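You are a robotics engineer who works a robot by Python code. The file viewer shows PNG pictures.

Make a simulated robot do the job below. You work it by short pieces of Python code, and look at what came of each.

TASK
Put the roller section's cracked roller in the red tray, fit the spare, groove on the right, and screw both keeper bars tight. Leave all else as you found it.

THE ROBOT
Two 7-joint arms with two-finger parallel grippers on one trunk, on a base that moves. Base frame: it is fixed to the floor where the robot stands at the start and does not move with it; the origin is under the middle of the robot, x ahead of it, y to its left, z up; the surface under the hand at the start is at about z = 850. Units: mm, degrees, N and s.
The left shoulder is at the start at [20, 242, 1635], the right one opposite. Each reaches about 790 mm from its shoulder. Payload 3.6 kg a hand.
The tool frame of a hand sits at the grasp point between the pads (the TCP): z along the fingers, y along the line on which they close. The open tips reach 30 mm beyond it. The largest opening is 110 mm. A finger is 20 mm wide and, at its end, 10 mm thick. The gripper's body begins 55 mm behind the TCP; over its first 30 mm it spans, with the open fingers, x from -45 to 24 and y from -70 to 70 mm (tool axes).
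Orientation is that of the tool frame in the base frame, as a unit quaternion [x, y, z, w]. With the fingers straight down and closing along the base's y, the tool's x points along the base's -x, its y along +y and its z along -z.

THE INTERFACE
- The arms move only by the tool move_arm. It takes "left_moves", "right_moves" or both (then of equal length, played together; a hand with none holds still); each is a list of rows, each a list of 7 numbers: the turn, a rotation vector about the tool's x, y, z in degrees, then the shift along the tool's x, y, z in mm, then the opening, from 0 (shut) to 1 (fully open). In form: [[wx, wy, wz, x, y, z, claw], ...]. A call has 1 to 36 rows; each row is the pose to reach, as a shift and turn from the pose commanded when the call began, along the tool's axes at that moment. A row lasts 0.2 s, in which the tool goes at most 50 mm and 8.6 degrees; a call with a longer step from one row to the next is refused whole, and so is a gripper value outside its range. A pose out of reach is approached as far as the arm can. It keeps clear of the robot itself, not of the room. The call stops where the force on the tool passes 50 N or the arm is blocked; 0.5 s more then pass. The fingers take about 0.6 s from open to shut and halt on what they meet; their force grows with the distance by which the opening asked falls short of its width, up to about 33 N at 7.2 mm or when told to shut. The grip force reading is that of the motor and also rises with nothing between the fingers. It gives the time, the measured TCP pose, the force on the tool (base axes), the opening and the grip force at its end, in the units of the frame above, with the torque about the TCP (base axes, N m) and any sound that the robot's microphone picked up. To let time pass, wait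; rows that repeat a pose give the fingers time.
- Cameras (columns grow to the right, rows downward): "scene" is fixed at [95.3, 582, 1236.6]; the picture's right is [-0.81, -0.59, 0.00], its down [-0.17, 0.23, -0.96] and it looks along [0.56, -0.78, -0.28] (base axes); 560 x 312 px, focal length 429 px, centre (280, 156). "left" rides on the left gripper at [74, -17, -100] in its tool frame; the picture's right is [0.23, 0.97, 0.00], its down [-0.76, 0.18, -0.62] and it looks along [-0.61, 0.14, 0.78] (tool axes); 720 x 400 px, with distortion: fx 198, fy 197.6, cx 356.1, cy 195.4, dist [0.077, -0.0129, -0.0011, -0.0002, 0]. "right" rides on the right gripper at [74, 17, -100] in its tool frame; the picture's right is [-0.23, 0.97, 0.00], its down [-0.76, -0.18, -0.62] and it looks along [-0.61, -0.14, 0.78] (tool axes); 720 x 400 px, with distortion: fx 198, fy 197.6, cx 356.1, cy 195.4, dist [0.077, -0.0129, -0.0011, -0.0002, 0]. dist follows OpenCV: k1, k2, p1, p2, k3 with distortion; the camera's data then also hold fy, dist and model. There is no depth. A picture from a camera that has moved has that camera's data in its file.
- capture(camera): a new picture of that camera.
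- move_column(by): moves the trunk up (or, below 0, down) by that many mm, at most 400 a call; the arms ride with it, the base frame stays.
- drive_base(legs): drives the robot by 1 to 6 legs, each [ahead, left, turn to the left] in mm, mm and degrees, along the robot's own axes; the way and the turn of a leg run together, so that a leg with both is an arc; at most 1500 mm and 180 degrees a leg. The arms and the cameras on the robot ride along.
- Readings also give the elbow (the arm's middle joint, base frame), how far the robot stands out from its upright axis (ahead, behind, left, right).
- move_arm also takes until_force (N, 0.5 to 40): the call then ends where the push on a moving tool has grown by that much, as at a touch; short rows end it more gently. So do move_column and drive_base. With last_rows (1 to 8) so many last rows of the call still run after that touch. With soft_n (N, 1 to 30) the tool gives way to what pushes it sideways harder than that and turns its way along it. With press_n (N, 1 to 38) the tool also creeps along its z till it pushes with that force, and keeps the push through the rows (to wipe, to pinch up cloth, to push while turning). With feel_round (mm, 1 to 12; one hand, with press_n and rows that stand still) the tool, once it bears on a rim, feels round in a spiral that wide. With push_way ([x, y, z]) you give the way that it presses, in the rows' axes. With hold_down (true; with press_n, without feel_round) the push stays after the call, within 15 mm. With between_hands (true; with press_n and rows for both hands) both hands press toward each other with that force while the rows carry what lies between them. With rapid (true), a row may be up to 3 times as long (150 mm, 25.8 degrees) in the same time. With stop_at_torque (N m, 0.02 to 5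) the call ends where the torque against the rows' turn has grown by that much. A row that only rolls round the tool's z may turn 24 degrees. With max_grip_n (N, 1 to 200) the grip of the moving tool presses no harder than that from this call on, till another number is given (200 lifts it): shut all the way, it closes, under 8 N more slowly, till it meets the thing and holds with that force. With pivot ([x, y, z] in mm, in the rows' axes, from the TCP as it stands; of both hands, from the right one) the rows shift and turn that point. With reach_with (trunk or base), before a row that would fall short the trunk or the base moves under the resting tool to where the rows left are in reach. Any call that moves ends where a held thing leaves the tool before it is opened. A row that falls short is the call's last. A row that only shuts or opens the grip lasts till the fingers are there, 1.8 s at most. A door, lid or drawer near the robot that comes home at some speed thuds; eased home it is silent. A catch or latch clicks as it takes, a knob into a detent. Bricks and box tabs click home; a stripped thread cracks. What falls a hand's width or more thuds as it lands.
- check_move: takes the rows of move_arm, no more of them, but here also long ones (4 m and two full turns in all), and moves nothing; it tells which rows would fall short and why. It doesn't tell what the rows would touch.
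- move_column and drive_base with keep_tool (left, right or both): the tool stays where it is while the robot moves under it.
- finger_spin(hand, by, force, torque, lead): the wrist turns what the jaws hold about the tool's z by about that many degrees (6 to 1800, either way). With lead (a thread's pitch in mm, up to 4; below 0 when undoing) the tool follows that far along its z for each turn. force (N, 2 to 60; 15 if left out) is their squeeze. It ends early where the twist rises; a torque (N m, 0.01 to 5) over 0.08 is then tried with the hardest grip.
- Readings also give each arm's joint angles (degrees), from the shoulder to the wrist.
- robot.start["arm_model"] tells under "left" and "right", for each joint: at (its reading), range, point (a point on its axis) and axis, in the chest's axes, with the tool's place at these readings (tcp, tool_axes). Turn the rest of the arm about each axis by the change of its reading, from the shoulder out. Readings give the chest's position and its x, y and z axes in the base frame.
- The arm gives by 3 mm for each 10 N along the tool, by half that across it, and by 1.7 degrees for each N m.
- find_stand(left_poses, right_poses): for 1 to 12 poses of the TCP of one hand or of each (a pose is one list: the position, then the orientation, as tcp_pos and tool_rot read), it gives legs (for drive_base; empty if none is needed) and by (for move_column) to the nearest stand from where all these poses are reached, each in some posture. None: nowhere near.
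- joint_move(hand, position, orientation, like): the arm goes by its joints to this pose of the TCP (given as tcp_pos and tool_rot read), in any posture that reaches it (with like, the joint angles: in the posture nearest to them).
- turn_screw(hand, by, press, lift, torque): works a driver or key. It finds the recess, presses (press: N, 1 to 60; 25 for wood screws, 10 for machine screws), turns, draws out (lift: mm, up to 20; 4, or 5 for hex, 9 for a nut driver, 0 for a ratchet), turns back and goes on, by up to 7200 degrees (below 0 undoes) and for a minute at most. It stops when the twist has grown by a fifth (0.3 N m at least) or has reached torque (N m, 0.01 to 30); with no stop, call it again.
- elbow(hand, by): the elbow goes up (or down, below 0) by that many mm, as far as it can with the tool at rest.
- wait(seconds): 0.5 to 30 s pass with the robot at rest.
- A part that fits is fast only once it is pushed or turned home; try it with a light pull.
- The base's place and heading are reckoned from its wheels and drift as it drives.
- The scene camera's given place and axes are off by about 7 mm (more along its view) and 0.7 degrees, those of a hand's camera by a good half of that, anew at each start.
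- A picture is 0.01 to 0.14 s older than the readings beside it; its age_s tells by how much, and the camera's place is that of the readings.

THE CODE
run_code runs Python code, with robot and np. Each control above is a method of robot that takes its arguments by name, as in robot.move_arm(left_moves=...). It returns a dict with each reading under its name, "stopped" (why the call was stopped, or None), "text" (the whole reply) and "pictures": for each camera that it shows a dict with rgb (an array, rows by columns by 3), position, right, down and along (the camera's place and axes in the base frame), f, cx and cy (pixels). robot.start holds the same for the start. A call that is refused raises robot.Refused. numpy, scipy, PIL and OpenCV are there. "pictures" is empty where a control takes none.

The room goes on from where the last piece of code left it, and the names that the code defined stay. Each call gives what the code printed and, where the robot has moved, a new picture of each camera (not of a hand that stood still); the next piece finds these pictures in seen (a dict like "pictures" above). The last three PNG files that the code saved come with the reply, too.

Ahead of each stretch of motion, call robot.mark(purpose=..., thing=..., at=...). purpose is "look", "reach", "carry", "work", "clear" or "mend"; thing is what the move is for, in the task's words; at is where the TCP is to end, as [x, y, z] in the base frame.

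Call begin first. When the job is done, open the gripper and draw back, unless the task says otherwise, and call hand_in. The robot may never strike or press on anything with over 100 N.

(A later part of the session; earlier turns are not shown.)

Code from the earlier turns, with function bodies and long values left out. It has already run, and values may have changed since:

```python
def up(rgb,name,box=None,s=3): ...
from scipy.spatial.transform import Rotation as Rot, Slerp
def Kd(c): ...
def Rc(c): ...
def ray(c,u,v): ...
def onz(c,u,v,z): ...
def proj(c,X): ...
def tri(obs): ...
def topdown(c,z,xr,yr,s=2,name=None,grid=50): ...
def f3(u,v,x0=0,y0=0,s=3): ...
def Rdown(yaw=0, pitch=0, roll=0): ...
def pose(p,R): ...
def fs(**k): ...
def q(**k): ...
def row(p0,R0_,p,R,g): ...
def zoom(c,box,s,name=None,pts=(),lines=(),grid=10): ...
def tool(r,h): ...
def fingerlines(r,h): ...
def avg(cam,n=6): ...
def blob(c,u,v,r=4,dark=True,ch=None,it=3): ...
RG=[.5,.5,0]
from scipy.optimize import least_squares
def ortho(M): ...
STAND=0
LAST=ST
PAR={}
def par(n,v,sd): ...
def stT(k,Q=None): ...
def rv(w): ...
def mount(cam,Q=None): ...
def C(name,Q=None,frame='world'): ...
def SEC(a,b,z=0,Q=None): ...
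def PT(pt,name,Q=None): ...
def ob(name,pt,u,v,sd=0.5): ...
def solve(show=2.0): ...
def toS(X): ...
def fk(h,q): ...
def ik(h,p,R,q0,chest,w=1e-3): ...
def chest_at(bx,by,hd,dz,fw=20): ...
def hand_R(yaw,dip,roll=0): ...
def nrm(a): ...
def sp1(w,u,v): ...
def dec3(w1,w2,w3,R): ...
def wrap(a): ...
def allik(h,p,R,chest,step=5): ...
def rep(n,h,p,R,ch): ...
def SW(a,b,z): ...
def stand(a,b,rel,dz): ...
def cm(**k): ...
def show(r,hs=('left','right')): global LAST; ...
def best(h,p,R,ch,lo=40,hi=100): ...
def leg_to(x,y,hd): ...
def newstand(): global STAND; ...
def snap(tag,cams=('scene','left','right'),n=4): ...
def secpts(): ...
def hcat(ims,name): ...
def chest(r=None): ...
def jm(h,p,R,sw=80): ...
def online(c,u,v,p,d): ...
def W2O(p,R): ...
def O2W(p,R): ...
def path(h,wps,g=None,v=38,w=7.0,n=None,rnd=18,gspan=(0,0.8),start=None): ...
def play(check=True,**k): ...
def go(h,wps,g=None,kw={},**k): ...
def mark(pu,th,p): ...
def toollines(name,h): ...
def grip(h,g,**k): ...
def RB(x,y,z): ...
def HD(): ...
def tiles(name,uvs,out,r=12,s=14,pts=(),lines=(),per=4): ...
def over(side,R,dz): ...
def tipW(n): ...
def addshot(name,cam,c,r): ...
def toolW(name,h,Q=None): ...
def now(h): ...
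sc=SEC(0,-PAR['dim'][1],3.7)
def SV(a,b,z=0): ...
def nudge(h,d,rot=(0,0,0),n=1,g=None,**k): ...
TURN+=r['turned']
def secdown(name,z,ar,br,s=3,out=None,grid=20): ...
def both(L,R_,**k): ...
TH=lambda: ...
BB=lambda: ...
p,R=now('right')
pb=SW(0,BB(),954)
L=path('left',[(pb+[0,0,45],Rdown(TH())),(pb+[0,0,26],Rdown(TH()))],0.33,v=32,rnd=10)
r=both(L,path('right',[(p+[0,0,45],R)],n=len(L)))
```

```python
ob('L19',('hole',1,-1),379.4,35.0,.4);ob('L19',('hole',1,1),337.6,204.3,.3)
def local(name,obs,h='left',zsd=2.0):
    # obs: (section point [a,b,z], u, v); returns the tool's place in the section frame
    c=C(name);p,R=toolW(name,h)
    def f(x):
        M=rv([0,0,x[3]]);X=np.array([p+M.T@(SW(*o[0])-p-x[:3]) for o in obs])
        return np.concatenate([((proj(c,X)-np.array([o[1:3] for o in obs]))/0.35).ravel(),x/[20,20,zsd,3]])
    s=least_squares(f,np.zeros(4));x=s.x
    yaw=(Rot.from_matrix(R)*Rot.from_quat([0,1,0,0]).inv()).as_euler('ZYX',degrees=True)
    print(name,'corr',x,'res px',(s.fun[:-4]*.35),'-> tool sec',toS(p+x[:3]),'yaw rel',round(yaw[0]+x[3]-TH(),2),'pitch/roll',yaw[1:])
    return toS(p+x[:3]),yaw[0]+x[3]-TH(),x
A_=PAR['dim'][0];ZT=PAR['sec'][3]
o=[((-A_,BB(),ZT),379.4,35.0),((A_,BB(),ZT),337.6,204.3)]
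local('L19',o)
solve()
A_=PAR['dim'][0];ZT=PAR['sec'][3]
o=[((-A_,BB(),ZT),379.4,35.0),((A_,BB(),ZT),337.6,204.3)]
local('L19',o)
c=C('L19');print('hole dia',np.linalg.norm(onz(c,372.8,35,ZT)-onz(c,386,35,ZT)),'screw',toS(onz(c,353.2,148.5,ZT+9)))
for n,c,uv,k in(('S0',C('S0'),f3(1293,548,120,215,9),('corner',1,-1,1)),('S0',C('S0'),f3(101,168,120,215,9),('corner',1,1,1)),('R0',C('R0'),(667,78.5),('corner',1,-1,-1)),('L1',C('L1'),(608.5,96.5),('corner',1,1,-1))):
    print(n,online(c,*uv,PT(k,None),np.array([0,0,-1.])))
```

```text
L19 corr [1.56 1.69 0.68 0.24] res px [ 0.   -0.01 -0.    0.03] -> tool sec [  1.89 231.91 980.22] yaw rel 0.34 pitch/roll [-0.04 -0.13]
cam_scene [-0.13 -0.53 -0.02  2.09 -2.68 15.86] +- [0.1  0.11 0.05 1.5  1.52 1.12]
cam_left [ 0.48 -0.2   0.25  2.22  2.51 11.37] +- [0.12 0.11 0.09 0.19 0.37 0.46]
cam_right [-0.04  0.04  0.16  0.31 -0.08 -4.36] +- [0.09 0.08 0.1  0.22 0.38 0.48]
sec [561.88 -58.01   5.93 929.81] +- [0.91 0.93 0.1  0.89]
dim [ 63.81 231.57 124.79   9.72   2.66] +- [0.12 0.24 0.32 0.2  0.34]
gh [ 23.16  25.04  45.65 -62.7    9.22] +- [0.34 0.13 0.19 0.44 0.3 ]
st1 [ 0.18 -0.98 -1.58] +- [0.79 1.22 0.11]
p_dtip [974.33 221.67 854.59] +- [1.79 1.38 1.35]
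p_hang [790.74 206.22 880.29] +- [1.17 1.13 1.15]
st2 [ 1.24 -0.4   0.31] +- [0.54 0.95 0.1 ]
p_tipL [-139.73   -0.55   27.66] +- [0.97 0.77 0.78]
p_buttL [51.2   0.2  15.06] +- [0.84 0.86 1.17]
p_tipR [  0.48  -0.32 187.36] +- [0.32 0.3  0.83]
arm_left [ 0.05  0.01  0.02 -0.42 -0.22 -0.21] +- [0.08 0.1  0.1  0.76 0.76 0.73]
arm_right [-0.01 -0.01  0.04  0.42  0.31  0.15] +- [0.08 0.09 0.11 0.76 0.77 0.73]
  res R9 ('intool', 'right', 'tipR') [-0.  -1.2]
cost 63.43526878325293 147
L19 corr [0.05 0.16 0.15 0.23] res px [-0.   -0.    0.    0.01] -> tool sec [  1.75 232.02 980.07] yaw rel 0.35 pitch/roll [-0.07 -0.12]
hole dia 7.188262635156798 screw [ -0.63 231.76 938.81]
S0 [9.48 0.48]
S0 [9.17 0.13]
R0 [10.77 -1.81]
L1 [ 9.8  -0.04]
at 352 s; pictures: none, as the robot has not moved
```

```python
r=nudge('left',SV(-1.8,-0.4,-27.1),(0,0,-0.35),n=3)
r=grip('left',0);LB_GRIP=tool(LAST,'left')
snap(20,('left',))
if 17<r['left_grip_width']<22:
    mark('carry','left keeper bar',SW(0,297,884))
    r=nudge('left',[0,0,18],n=4,until_force=12)
    snap(21,('left',))
    hcat([zoom(C('L20'),(290,0,440,240),5,pts=secpts()),zoom(C('L21'),(290,0,440,240),5)],'a.png')
```

```text
t 353.4 stopped: None | base [82.5, 39.5, 10.8] chest [117.6, 46.0, 1248.4]
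  left [536.9, 169.2, 952.2] [-0.044, 0.999, -0.001, 0.0] F [-0.5, 1.1, 0.0] T [0.03, -0.02, -0.01] w 36.2 gf 0.1 q [  62   12  -63   88  104 -132  106] el [345.9, 378.5, 1087.4]
  extra {"left joints allow a turn about the tool's z of": [280.0, -70.0]}
  world left [536.86 170.84 951.99] sec [ -1.23 230.21 951.99] ypr [ 5.37  0.02 -0.07]
t 354.0 stopped: None | base [82.5, 39.5, 10.8] chest [117.8, 46.1, 1248.4]
  left [538.5, 171.1, 953.4] [-0.044, 0.999, -0.001, -0.001] F [0.2, -0.7, 0.2] T [-0.02, 0.02, 0.03] w 17.9 gf 32.6 q [  62   13  -63   88  104 -132  106] el [345.3, 381.7, 1084.5]
  extra {'left_mean force': [0.08, -0.12, -0.27], 'right_mean force': [0.04, 0.07, -0.73], "left joints allow a turn about the tool's z of": [280.0, -70.0]}
  world left [538.45 172.75 953.19] sec [  0.55 231.94 953.19] ypr [ 5.37  0.13 -0.06]
t 355.2 stopped: None | base [82.5, 39.5, 10.8] chest [117.7, 46.0, 1248.4]
  left [538.8, 169.3, 970.4] [-0.046, 0.999, 0.0, -0.001] F [1.0, -0.1, -0.6] T [-0.01, 0.0, 0.02] w 17.9 gf 32.8 q [  65   13  -64   89  108 -134  108] el [351.0, 379.7, 1099.2]
  extra {"left joints allow a turn about the tool's z of": [290.0, -70.0]}
  world left [538.76 170.95 970.19] sec [  0.67 230.12 970.19] ypr [5.6  0.13 0.05]
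at 355 s; pictures: scene, left, a.png
```

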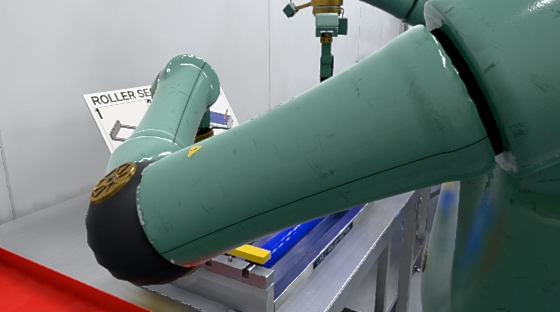

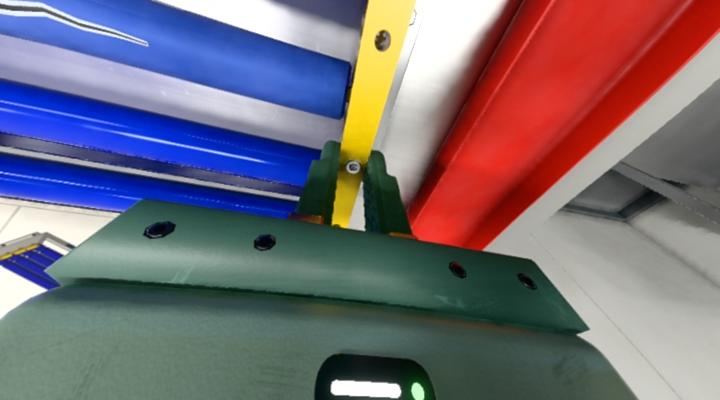

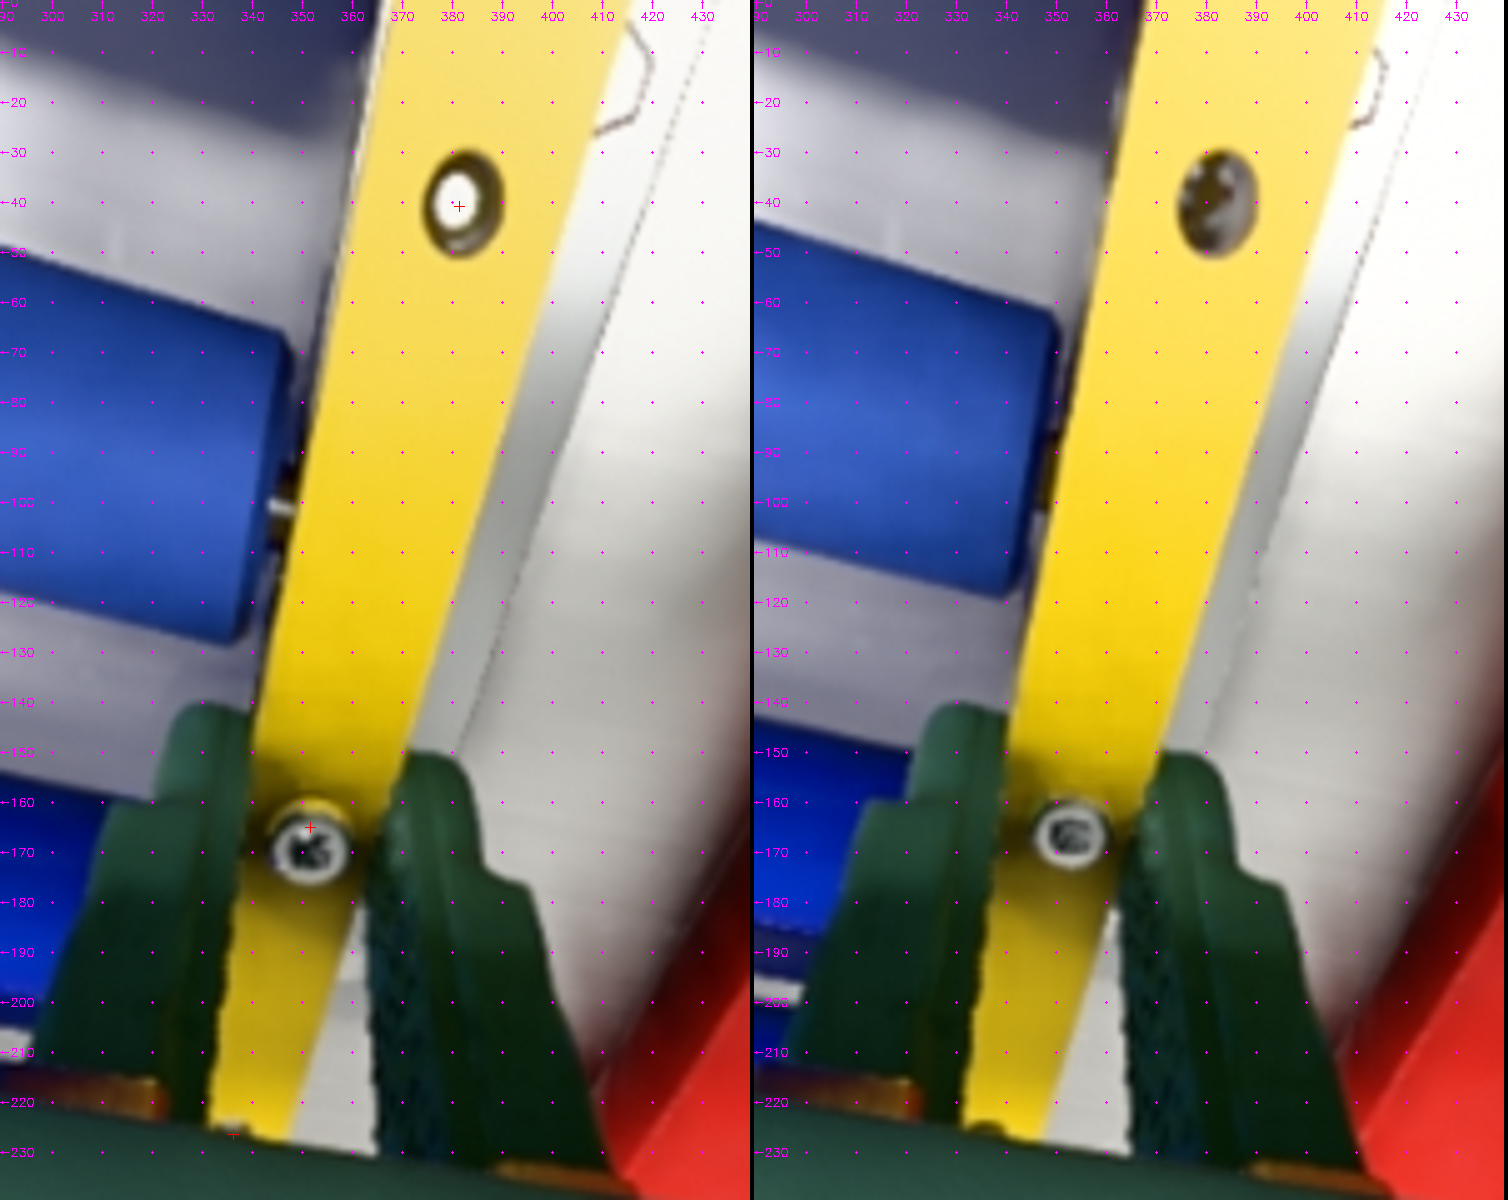

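```python
p,R=now('left');pk=SW(0,299,883)
r=go('left',[(SW(0,250,976),R),(SW(0,299,974),R),(pk+[0,0,12],R)],v=28,rnd=8)
if not r['stopped']:
    r=nudge('left',[0,0,-15],n=8,until_force=3)
    snap(22,('left','scene'))
    hcat([zoom(C('L22'),(250,0,480,240),4),zoom(C('S22'),(120,200,290,312),5)],'a.png')
```

```text
t 356.9 stopped: None | base [82.5, 39.5, 10.8] chest [117.0, 47.3, 1249.4]
  left [530.4, 238.6, 897.2] [-0.045, 0.999, -0.001, -0.001] F [0.1, 0.1, -0.7] T [-0.04, -0.03, 0.0] w 17.9 gf 32.8 q [  52   20  -57   89   93 -126   91] el [301.3, 412.8, 1052.9]
  extra {"left joints allow a turn about the tool's z of": [260.0, -80.0]}
  world left [529.98 240.21 896.99] sec [ -0.9  299.91 896.99] ypr [ 5.48  0.13 -0.06]
t 359.3 stopped: stopped in row 8 (left hand): the force on the tool changed by as much as was asked; the commanded pose now lies on the row's line, as far along as the tool got | base [82.5, 39.5, 10.8] chest [116.9, 47.2, 1249.4]
  left [531.0, 237.7, 882.2] [-0.045, 0.999, -0.001, 0.0] F [-0.4, 0.3, 1.7] T [-0.02, 0.31, -0.09] w 17.9 gf 32.8 q [  51   19  -57   87   90 -123   88] el [302.9, 411.2, 1045.0]
  extra {"left joints allow a turn about the tool's z of": [260.0, -80.0], 'stopped in row 8 (left hand)': "the force on the tool changed by as much as was asked; the commanded pose now lies on the row's line, as far along as the tool got"}
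  world left [530.59 239.31 881.99] sec [ -0.39 298.96 881.99] ypr [ 5.48  0.02 -0.07]
at 359 s; pictures: scene, left, a.png
```

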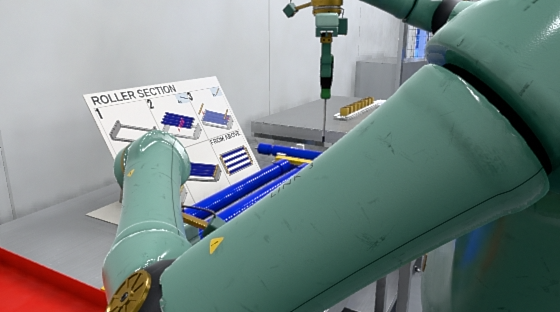

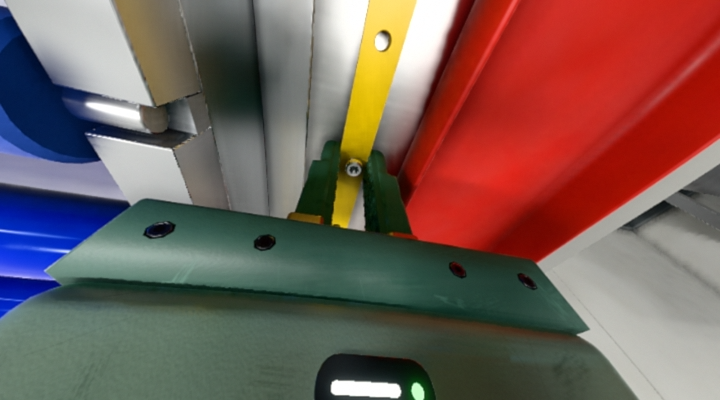

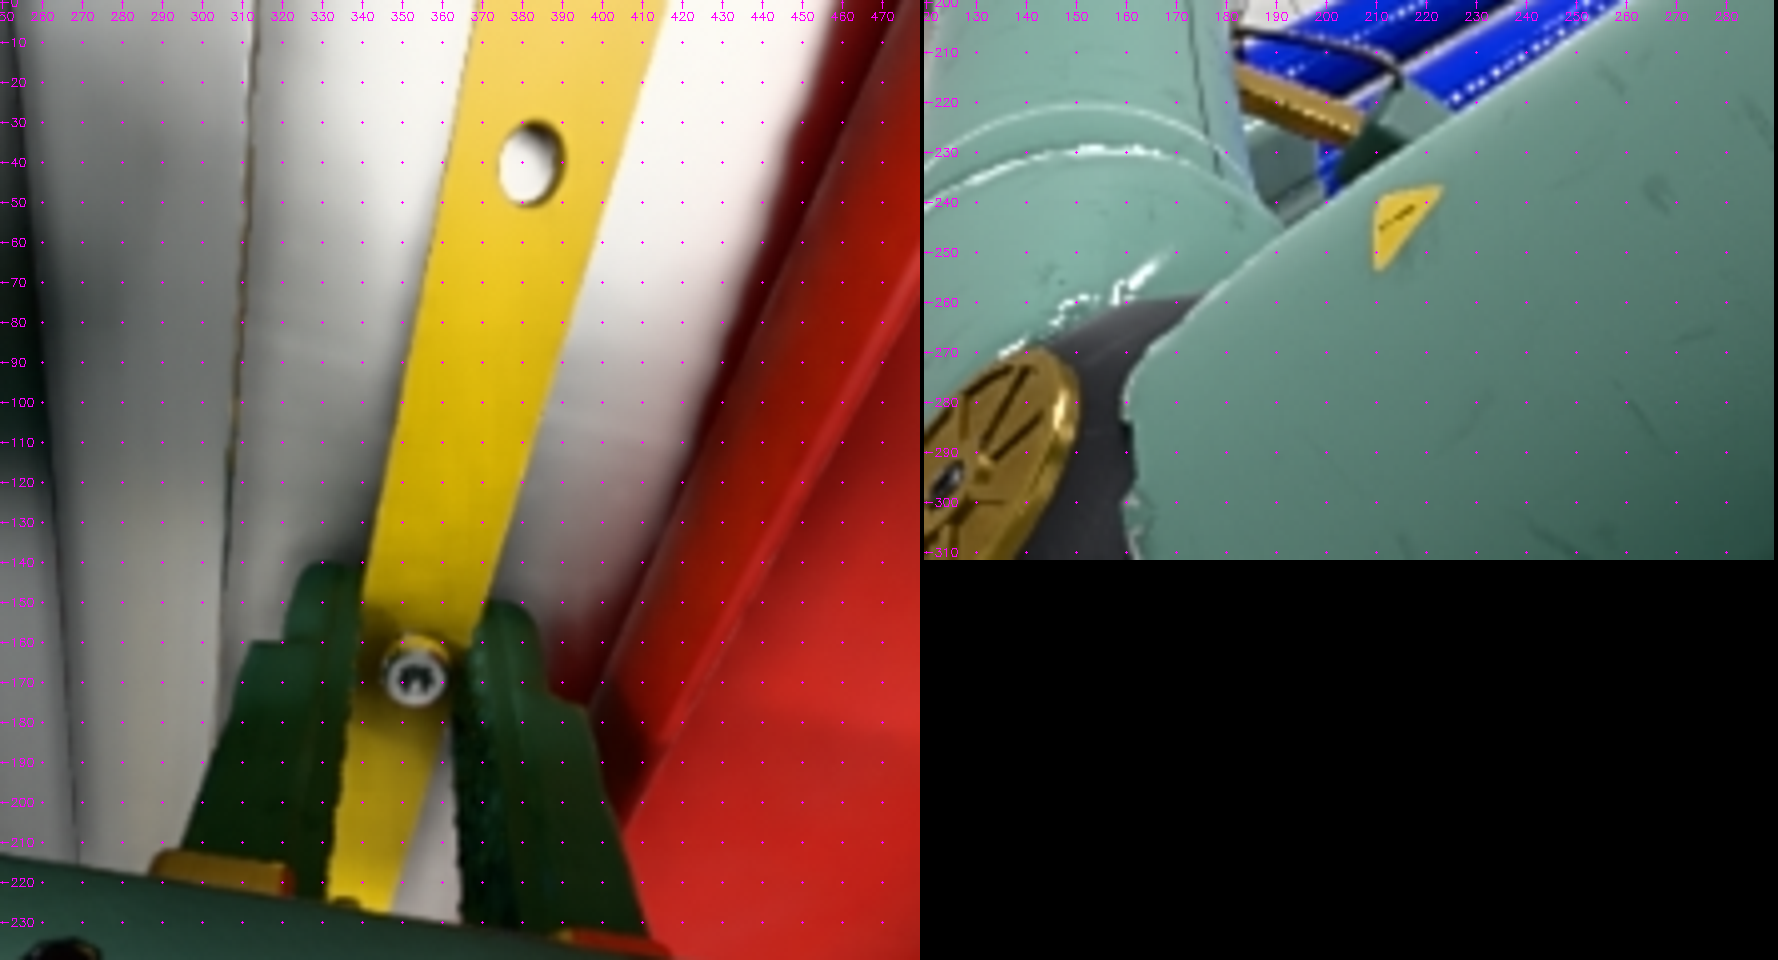

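```python
p,R=now('left');LPARK=(p.copy(),R)
mark('clear','left keeper bar',p+[0,0,130])
r=grip('left',0.27)
r=go('left',[(p+[0,0,130],R)],0.33,gspan=(0.5,1))
snap(23,('left','scene'))
print('table2 corner',tri([(C('S0'),404,139),(C('R19'),567,175.5)]))
print('conveyor foot',onz(C('R1'),210,190,0),'scene feet',onz(C('S0'),447,212,0),onz(C('S0'),500,200,0),onz(C('S0'),417,270,0))
print('bench leg',onz(C('R1'),367,143,0),toS(onz(C('R1'),367,143,0)))
zoom(C('L23'),(200,0,480,240),5,'a.png',pts=secpts())
```

```text
t 360.0 stopped: None | base [82.5, 39.5, 10.8] chest [117.0, 47.2, 1249.4]
  left [531.2, 237.3, 883.1] [-0.045, 0.999, -0.001, -0.001] F [0.2, -0.9, -0.7] T [-0.01, 0.02, 0.0] w 29.8 gf 0.0 q [  51   19  -57   87   90 -123   88] el [298.4, 408.6, 1044.1]
  extra {'left_mean force': [0.25, 0.15, 0.37], 'right_mean force': [-0.06, 0.32, -1.11], "left joints allow a turn about the tool's z of": [260.0, -80.0]}
  world left [530.79 238.91 882.89] sec [ -0.23 298.54 882.89] ypr [ 5.48  0.13 -0.06]
t 361.4 stopped: None | base [82.5, 39.5, 10.8] chest [117.0, 47.3, 1249.0]
  left [529.2, 240.1, 1012.5] [-0.044, 0.999, -0.002, 0.004] F [-0.7, -0.1, 0.0] T [0.0, -0.05, 0.0] w 34.8 gf 0.0 q [  69   24  -62   97  118 -137  109] el [337.9, 442.7, 1125.3]
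  extra {"left joints allow a turn about the tool's z of": [290.0, -70.0]}
  world left [ 528.78  241.7  1012.29] sec [  -1.94  301.52 1012.29] ypr [ 5.37 -0.43 -0.2 ]
table2 corner (array([ 550.06, -756.71,  901.12]), array([1.94, 1.94]))
conveyor foot [ -278.73 -1633.38     0.  ] scene feet [  757.04 -2408.72     0.  ] [  490.14 -2875.98     0.  ] [  678.61 -1522.25     0.  ]
bench leg [ 487.3 -701.5    0. ] [-140.71 -632.34    0.  ]
at 361 s; pictures: scene, left, a.png
```

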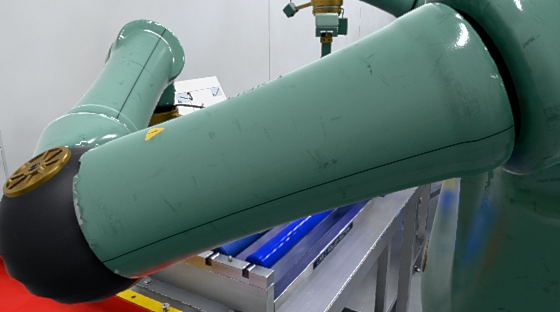

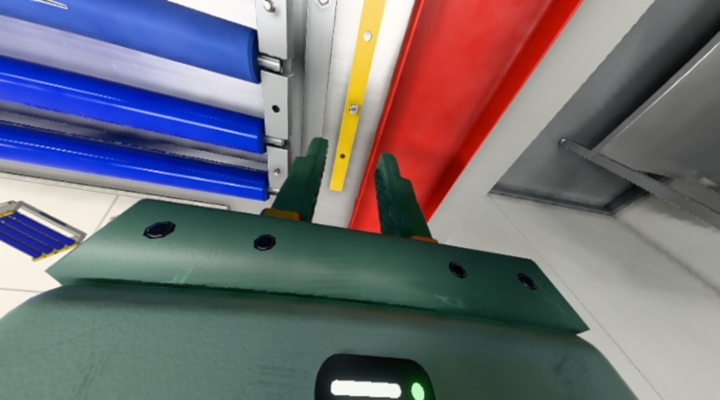

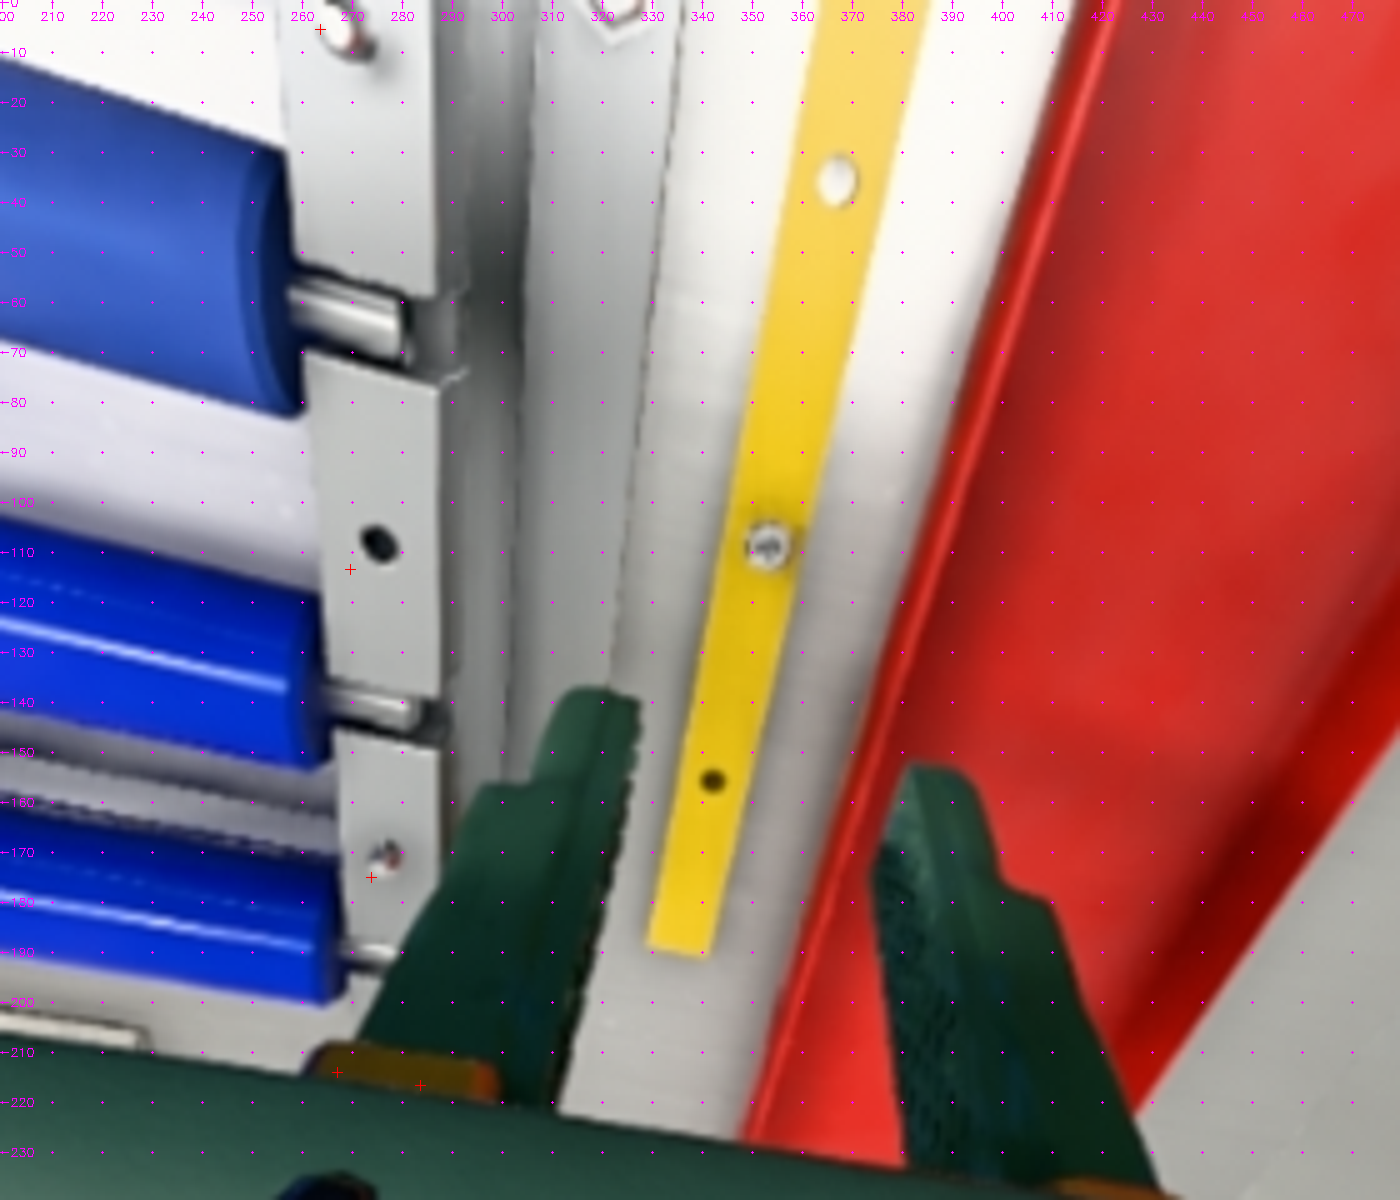

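```python
par('plate',[10.],[1.]);
PLH={s:('fn',(lambda s:lambda Q:SEC(0,s*Q['dim'][1],-Q['plate'][0],Q))(s)) for s in(1,-1)}
ob('L23',PLH[1],*blob(C('L23'),275.4,108.3,7),.4)
def legs_to(x,y,hd,n=2):
    x0,y0,h0=LAST['robot x, y, heading'];L=[];t=np.radians(hd-h0)/n
    for i in range(n):
        d=rv([0,0,-(h0+(hd-h0)*i/n)])[:2,:2]@np.array([x-x0,y-y0])/n
        if abs(t)>1e-4: d=np.linalg.solve(np.array([[np.sin(t),-(1-np.cos(t))],[1-np.cos(t),np.sin(t)]])/t,d)
        L.append([float(d[0]),float(d[1]),float(np.degrees(t))])
    return L
X=W2O(SEC(-468,-215),Rdown())[0];L=legs_to(X[0],X[1],-25);print(X,L)
mark('reach','right keeper bar',SW(0,-BB(),953))
r=robot.drive_base(legs=L);show(r);newstand()
snap(24)
zoom(C('L24'),(200,0,720,260),3,'a.png',pts=secpts(),grid=20)
```

```text
[ 115.67 -319.93  929.81] [[10.81618492126435, -180.88980917963323, -17.9], [65.89030098630485, -168.8093041192613, -17.9]]
t 364.8 stopped: None | base [118.1, -318.8, -24.1] chest [148.9, -332.6, 1249.8]
  left [596.0, -406.3, 1011.4] [0.254, 0.967, -0.003, 0.001] F [-0.3, -0.1, -0.7] T [-0.02, -0.01, -0.01] w 34.8 gf 0.0 q [  69   24  -62   97  118 -137  109] el [551.8, -130.0, 1126.4]
  right [338.6, -875.5, 1168.8] [0.999, -0.047, -0.008, -0.005] F [0.4, -0.1, -1.4] T [-0.05, -0.02, 0.03] w 32.1 gf 33.1 q [  97   71  -71   99  151 -144 -112] el [70.8, -876.2, 1258.5]
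at 365 s; pictures: scene, right, left, a.png
```

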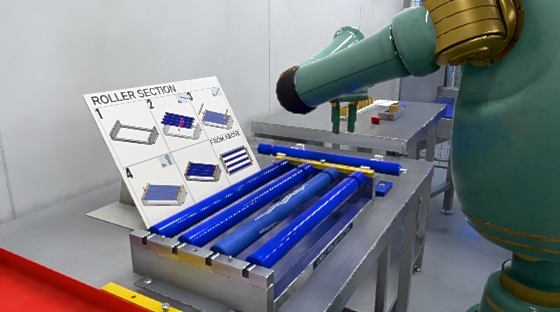

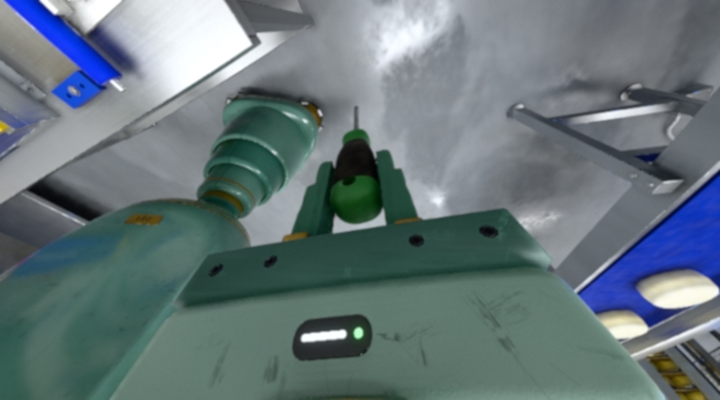

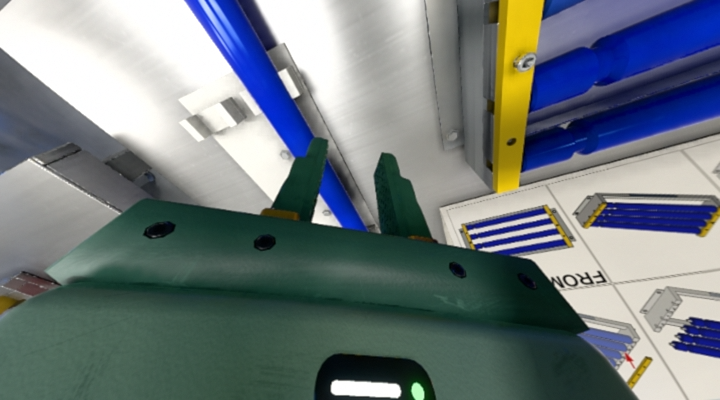

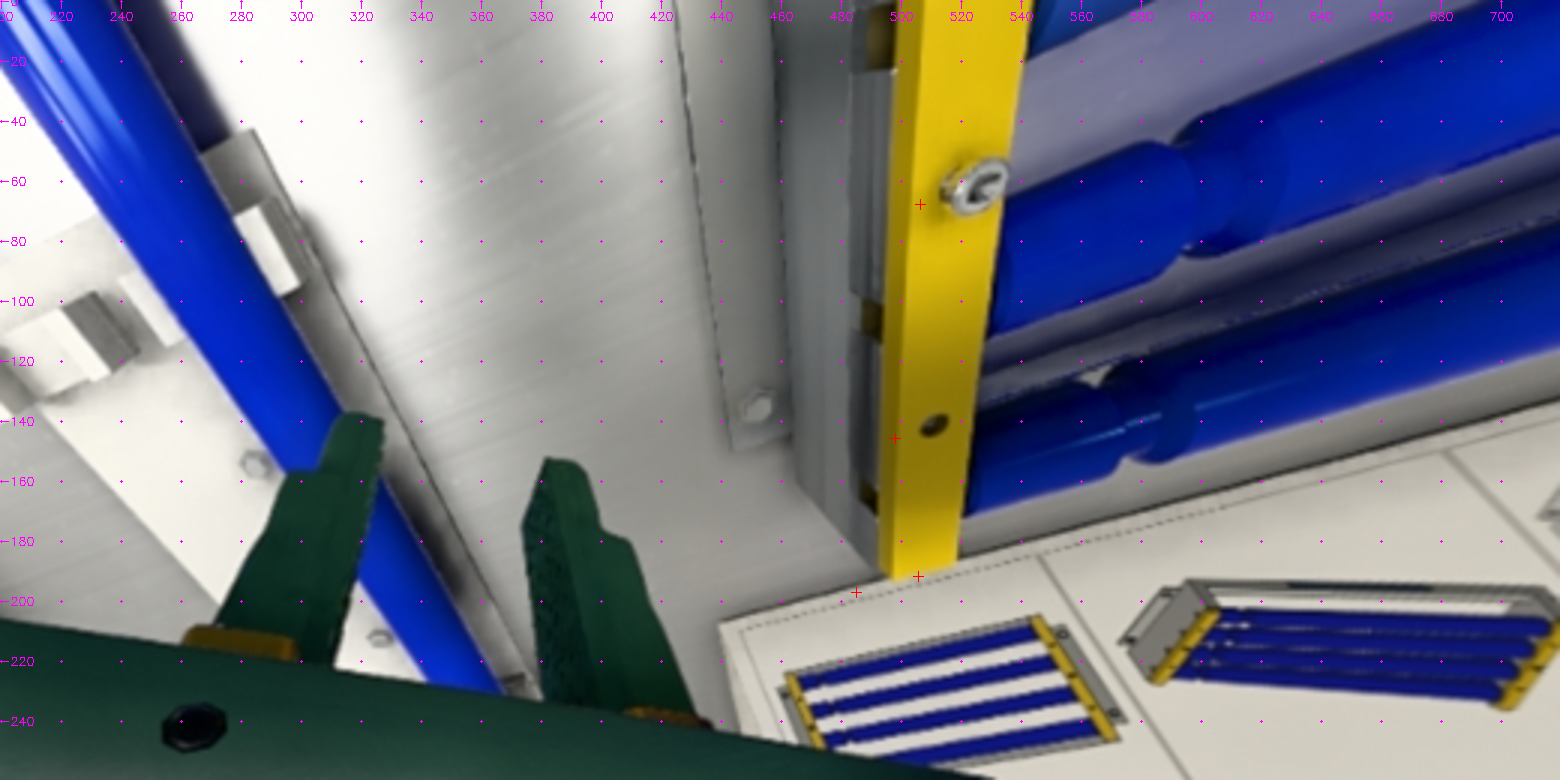

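```python
LOOSE={s:('fn',(lambda s:lambda Q:SEC(0,s*Q['dim'][1],8.3,Q))(s)) for s in(1,-1)}
ob('L24',('hole',-1,1),*blob(C('L24'),510.8,141,7.5,True,RG),.4);ob('L24',('corner',-1,1,-1),497,193.3,.7);ob('L24',('corner',-1,1,1),518.3,187.8,.7);ob('L24',LOOSE[-1],526,62,1.2)
import io,contextlib
def qsolve(keys=()):
    b=io.StringIO()
    with contextlib.redirect_stdout(b): solve()
    for l in b.getvalue().splitlines():
        if l.split()[0] in('res','cost','sec','dim','st%d'%STAND)+tuple(keys): print(l)
qsolve()
pb=SW(0,-BB(),953)
r=go('left',[(pb+[0,0,48],Rdown(TH())),(pb+[0,0,27],Rdown(TH()))],0.33,v=32,rnd=10)
snap(25,('left','scene'))
zoom(C('L25'),(230,0,480,250),4,'a.png',pts=secpts(),lines=toollines('L25','left'))
hp=[PT(('hole',-1,k),None) for k in(-1,1)];tiles('L25',proj(C('L25'),hp),'b.png',pts=hp,per=2,r=16)
```

```text
sec [561.86 -58.01   5.93 929.8 ] +- [0.9  0.93 0.1  0.89]
dim [ 63.82 231.56 124.68   9.71   2.67] +- [0.12 0.24 0.31 0.18 0.34]
st3 [ 8.53  1.85 -0.98] +- [2.07 3.36 0.33]
cost 65.16376663524007 152
t 367.1 stopped: None | base [118.1, -318.7, -24.1] chest [148.8, -332.9, 1250.0]
  left [583.5, -281.1, 980.4] [-0.059, 0.998, -0.002, 0.002] F [-0.4, 1.6, 0.5] T [-0.01, 0.02, 0.03] w 34.8 gf 0.0 q [  61   48  -62  116  114 -124  135] el [529.2, -1.0, 1129.8]
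  extra {"left joints allow a turn about the tool's z of": [320.0, -40.0]}
  world left [ 586.71 -287.51  980.2 ] sec [   1.   -230.84  980.2 ] ypr [ 5.81 -0.23 -0.19]
at 367 s; pictures: scene, left, a.png, b.png
```

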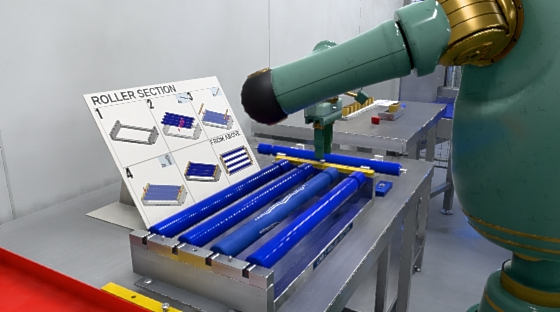

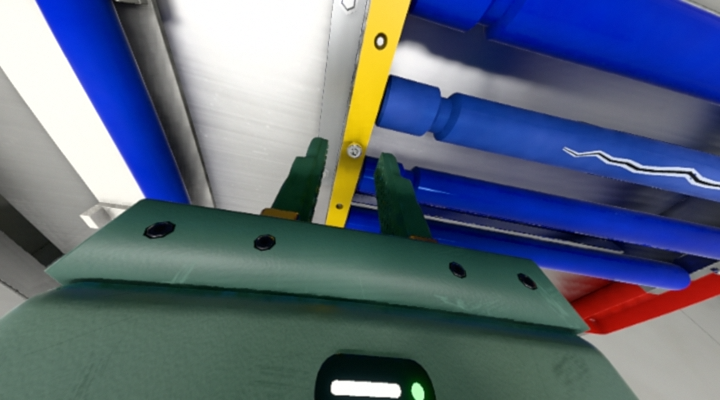

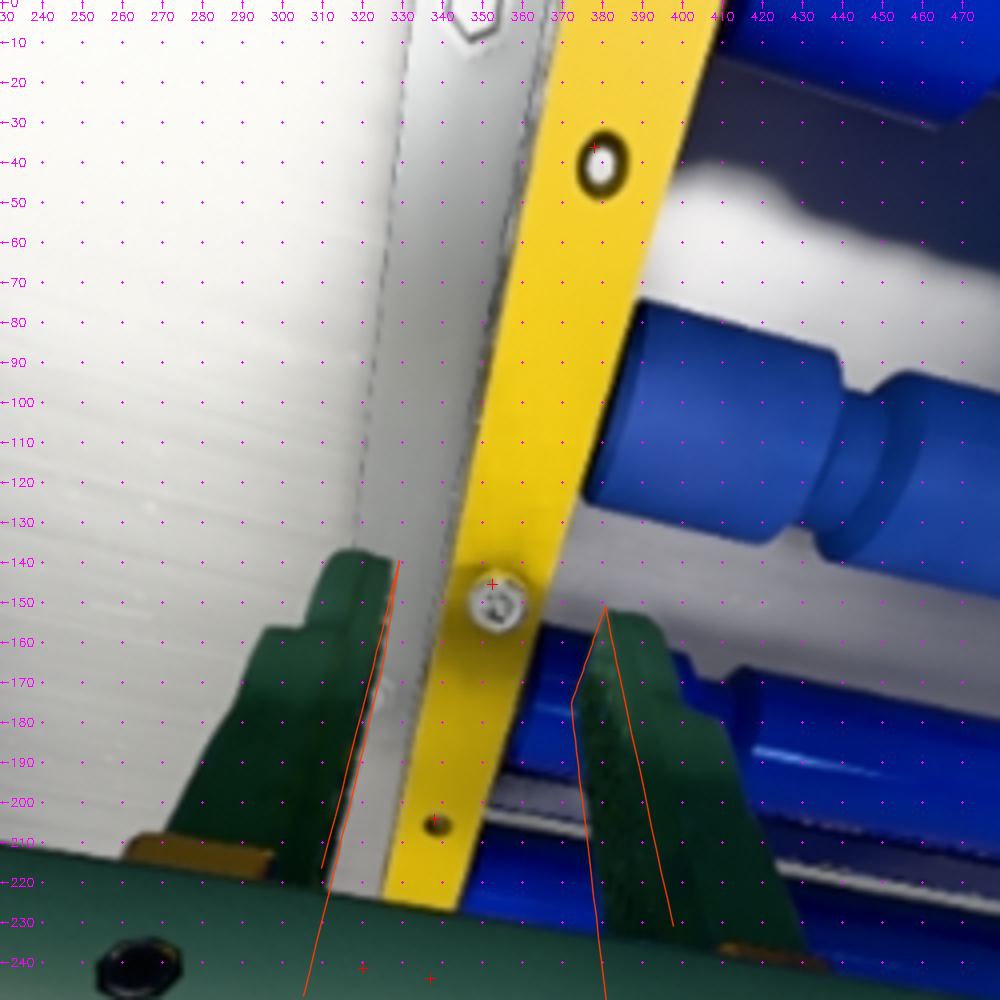

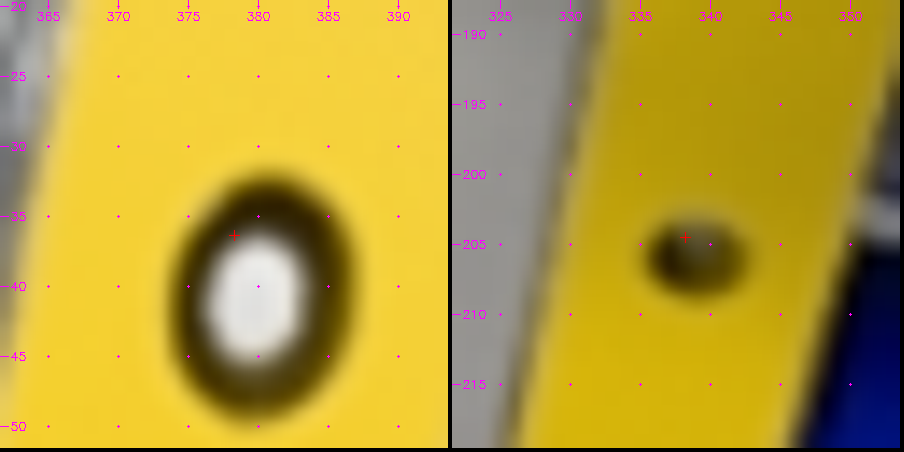

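```python
ob('L25',('hole',-1,-1),380.2,40.8,.4);ob('L25',('hole',-1,1),339,206,.3)
qsolve()
A_=PAR['dim'][0];ZT=PAR['sec'][3]
s,y,_=local('L25',[((-A_,-BB(),ZT),380.2,40.8),((A_,-BB(),ZT),339,206)])
d=np.array([0,-BB(),953])-s;print(d)
assert abs(d[0])<4 and abs(d[1])<4 and -30<d[2]<-24
r=nudge('left',SV(*d),(0,0,-y),n=3)
r=grip('left',0);RB_GRIP=now('left')
snap(26,('left',))
if 17<r['left_grip_width']<22:
    mark('carry','right keeper bar',SW(45,-320,884))
    r=nudge('left',[0,0,18],n=4,until_force=12)
    snap(27,('left','scene'))
    hcat([zoom(C('L26'),(290,0,440,240),5,pts=secpts()),zoom(C('L27'),(290,0,440,240),5)],'a.png')
secdown('L24',850,(-120,330),(-520,-180),2,'b.png')
```

```text
sec [561.8  -58.     5.91 929.81] +- [0.9  0.93 0.1  0.89]
dim [ 63.81 231.56 124.68   9.72   2.67] +- [0.12 0.24 0.31 0.19 0.34]
st3 [ 6.23 -1.27 -0.74] +- [1.21 1.75 0.18]
cost 67.04373827310202 154
L25 corr [-0.01 -0.02 -0.11  0.  ] res px [-0.  0.  0. -0.] -> tool sec [  -0.44 -232.53  980.27] yaw rel 0.12 pitch/roll [-0.19 -0.21]
[  0.44   0.97 -27.27]
t 368.2 stopped: None | base [118.1, -318.7, -24.1] chest [148.9, -333.0, 1249.6]
  left [584.3, -282.6, 954.8] [-0.059, 0.998, -0.002, 0.002] F [0.3, -0.3, 0.1] T [0.0, -0.01, 0.03] w 34.8 gf 0.1 q [  56   47  -61  115  108 -122  132] el [519.6, -0.6, 1109.1]
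  extra {"left joints allow a turn about the tool's z of": [320.0, -40.0]}
  world left [ 586.42 -290.2   954.64] sec [   0.57 -233.5   954.64] ypr [ 6.03 -0.24 -0.19]
t 368.7 stopped: None | base [118.1, -318.7, -24.1] chest [148.8, -332.9, 1249.6]
  left [583.2, -281.1, 953.4] [-0.059, 0.998, -0.002, 0.001] F [0.0, 1.1, 0.0] T [0.02, 0.06, -0.02] w 18.0 gf 33.2 q [  56   47  -61  115  108 -122  132] el [518.4, -2.0, 1110.5]
  extra {'left_mean force': [-0.16, 0.62, -0.19], 'right_mean force': [-0.05, 0.22, -0.64], "left joints allow a turn about the tool's z of": [320.0, -40.0]}
  world left [ 585.34 -288.69  953.24] sec [  -0.35 -231.88  953.24] ypr [ 6.03 -0.13 -0.19]
t 369.9 stopped: None | base [118.1, -318.7, -24.1] chest [148.9, -333.1, 1249.6]
  left [583.3, -281.7, 971.6] [-0.059, 0.998, -0.002, 0.002] F [0.0, 0.7, -1.0] T [0.04, 0.01, 0.02] w 17.9 gf 33.2 q [  59   48  -61  116  112 -124  134] el [522.8, -0.3, 1122.2]
  extra {"left joints allow a turn about the tool's z of": [320.0, -40.0]}
  world left [ 585.43 -289.29  971.44] sec [  -0.32 -232.49  971.44] ypr [ 6.03 -0.24 -0.19]
at 370 s; pictures: scene, left, a.png, b.png
```

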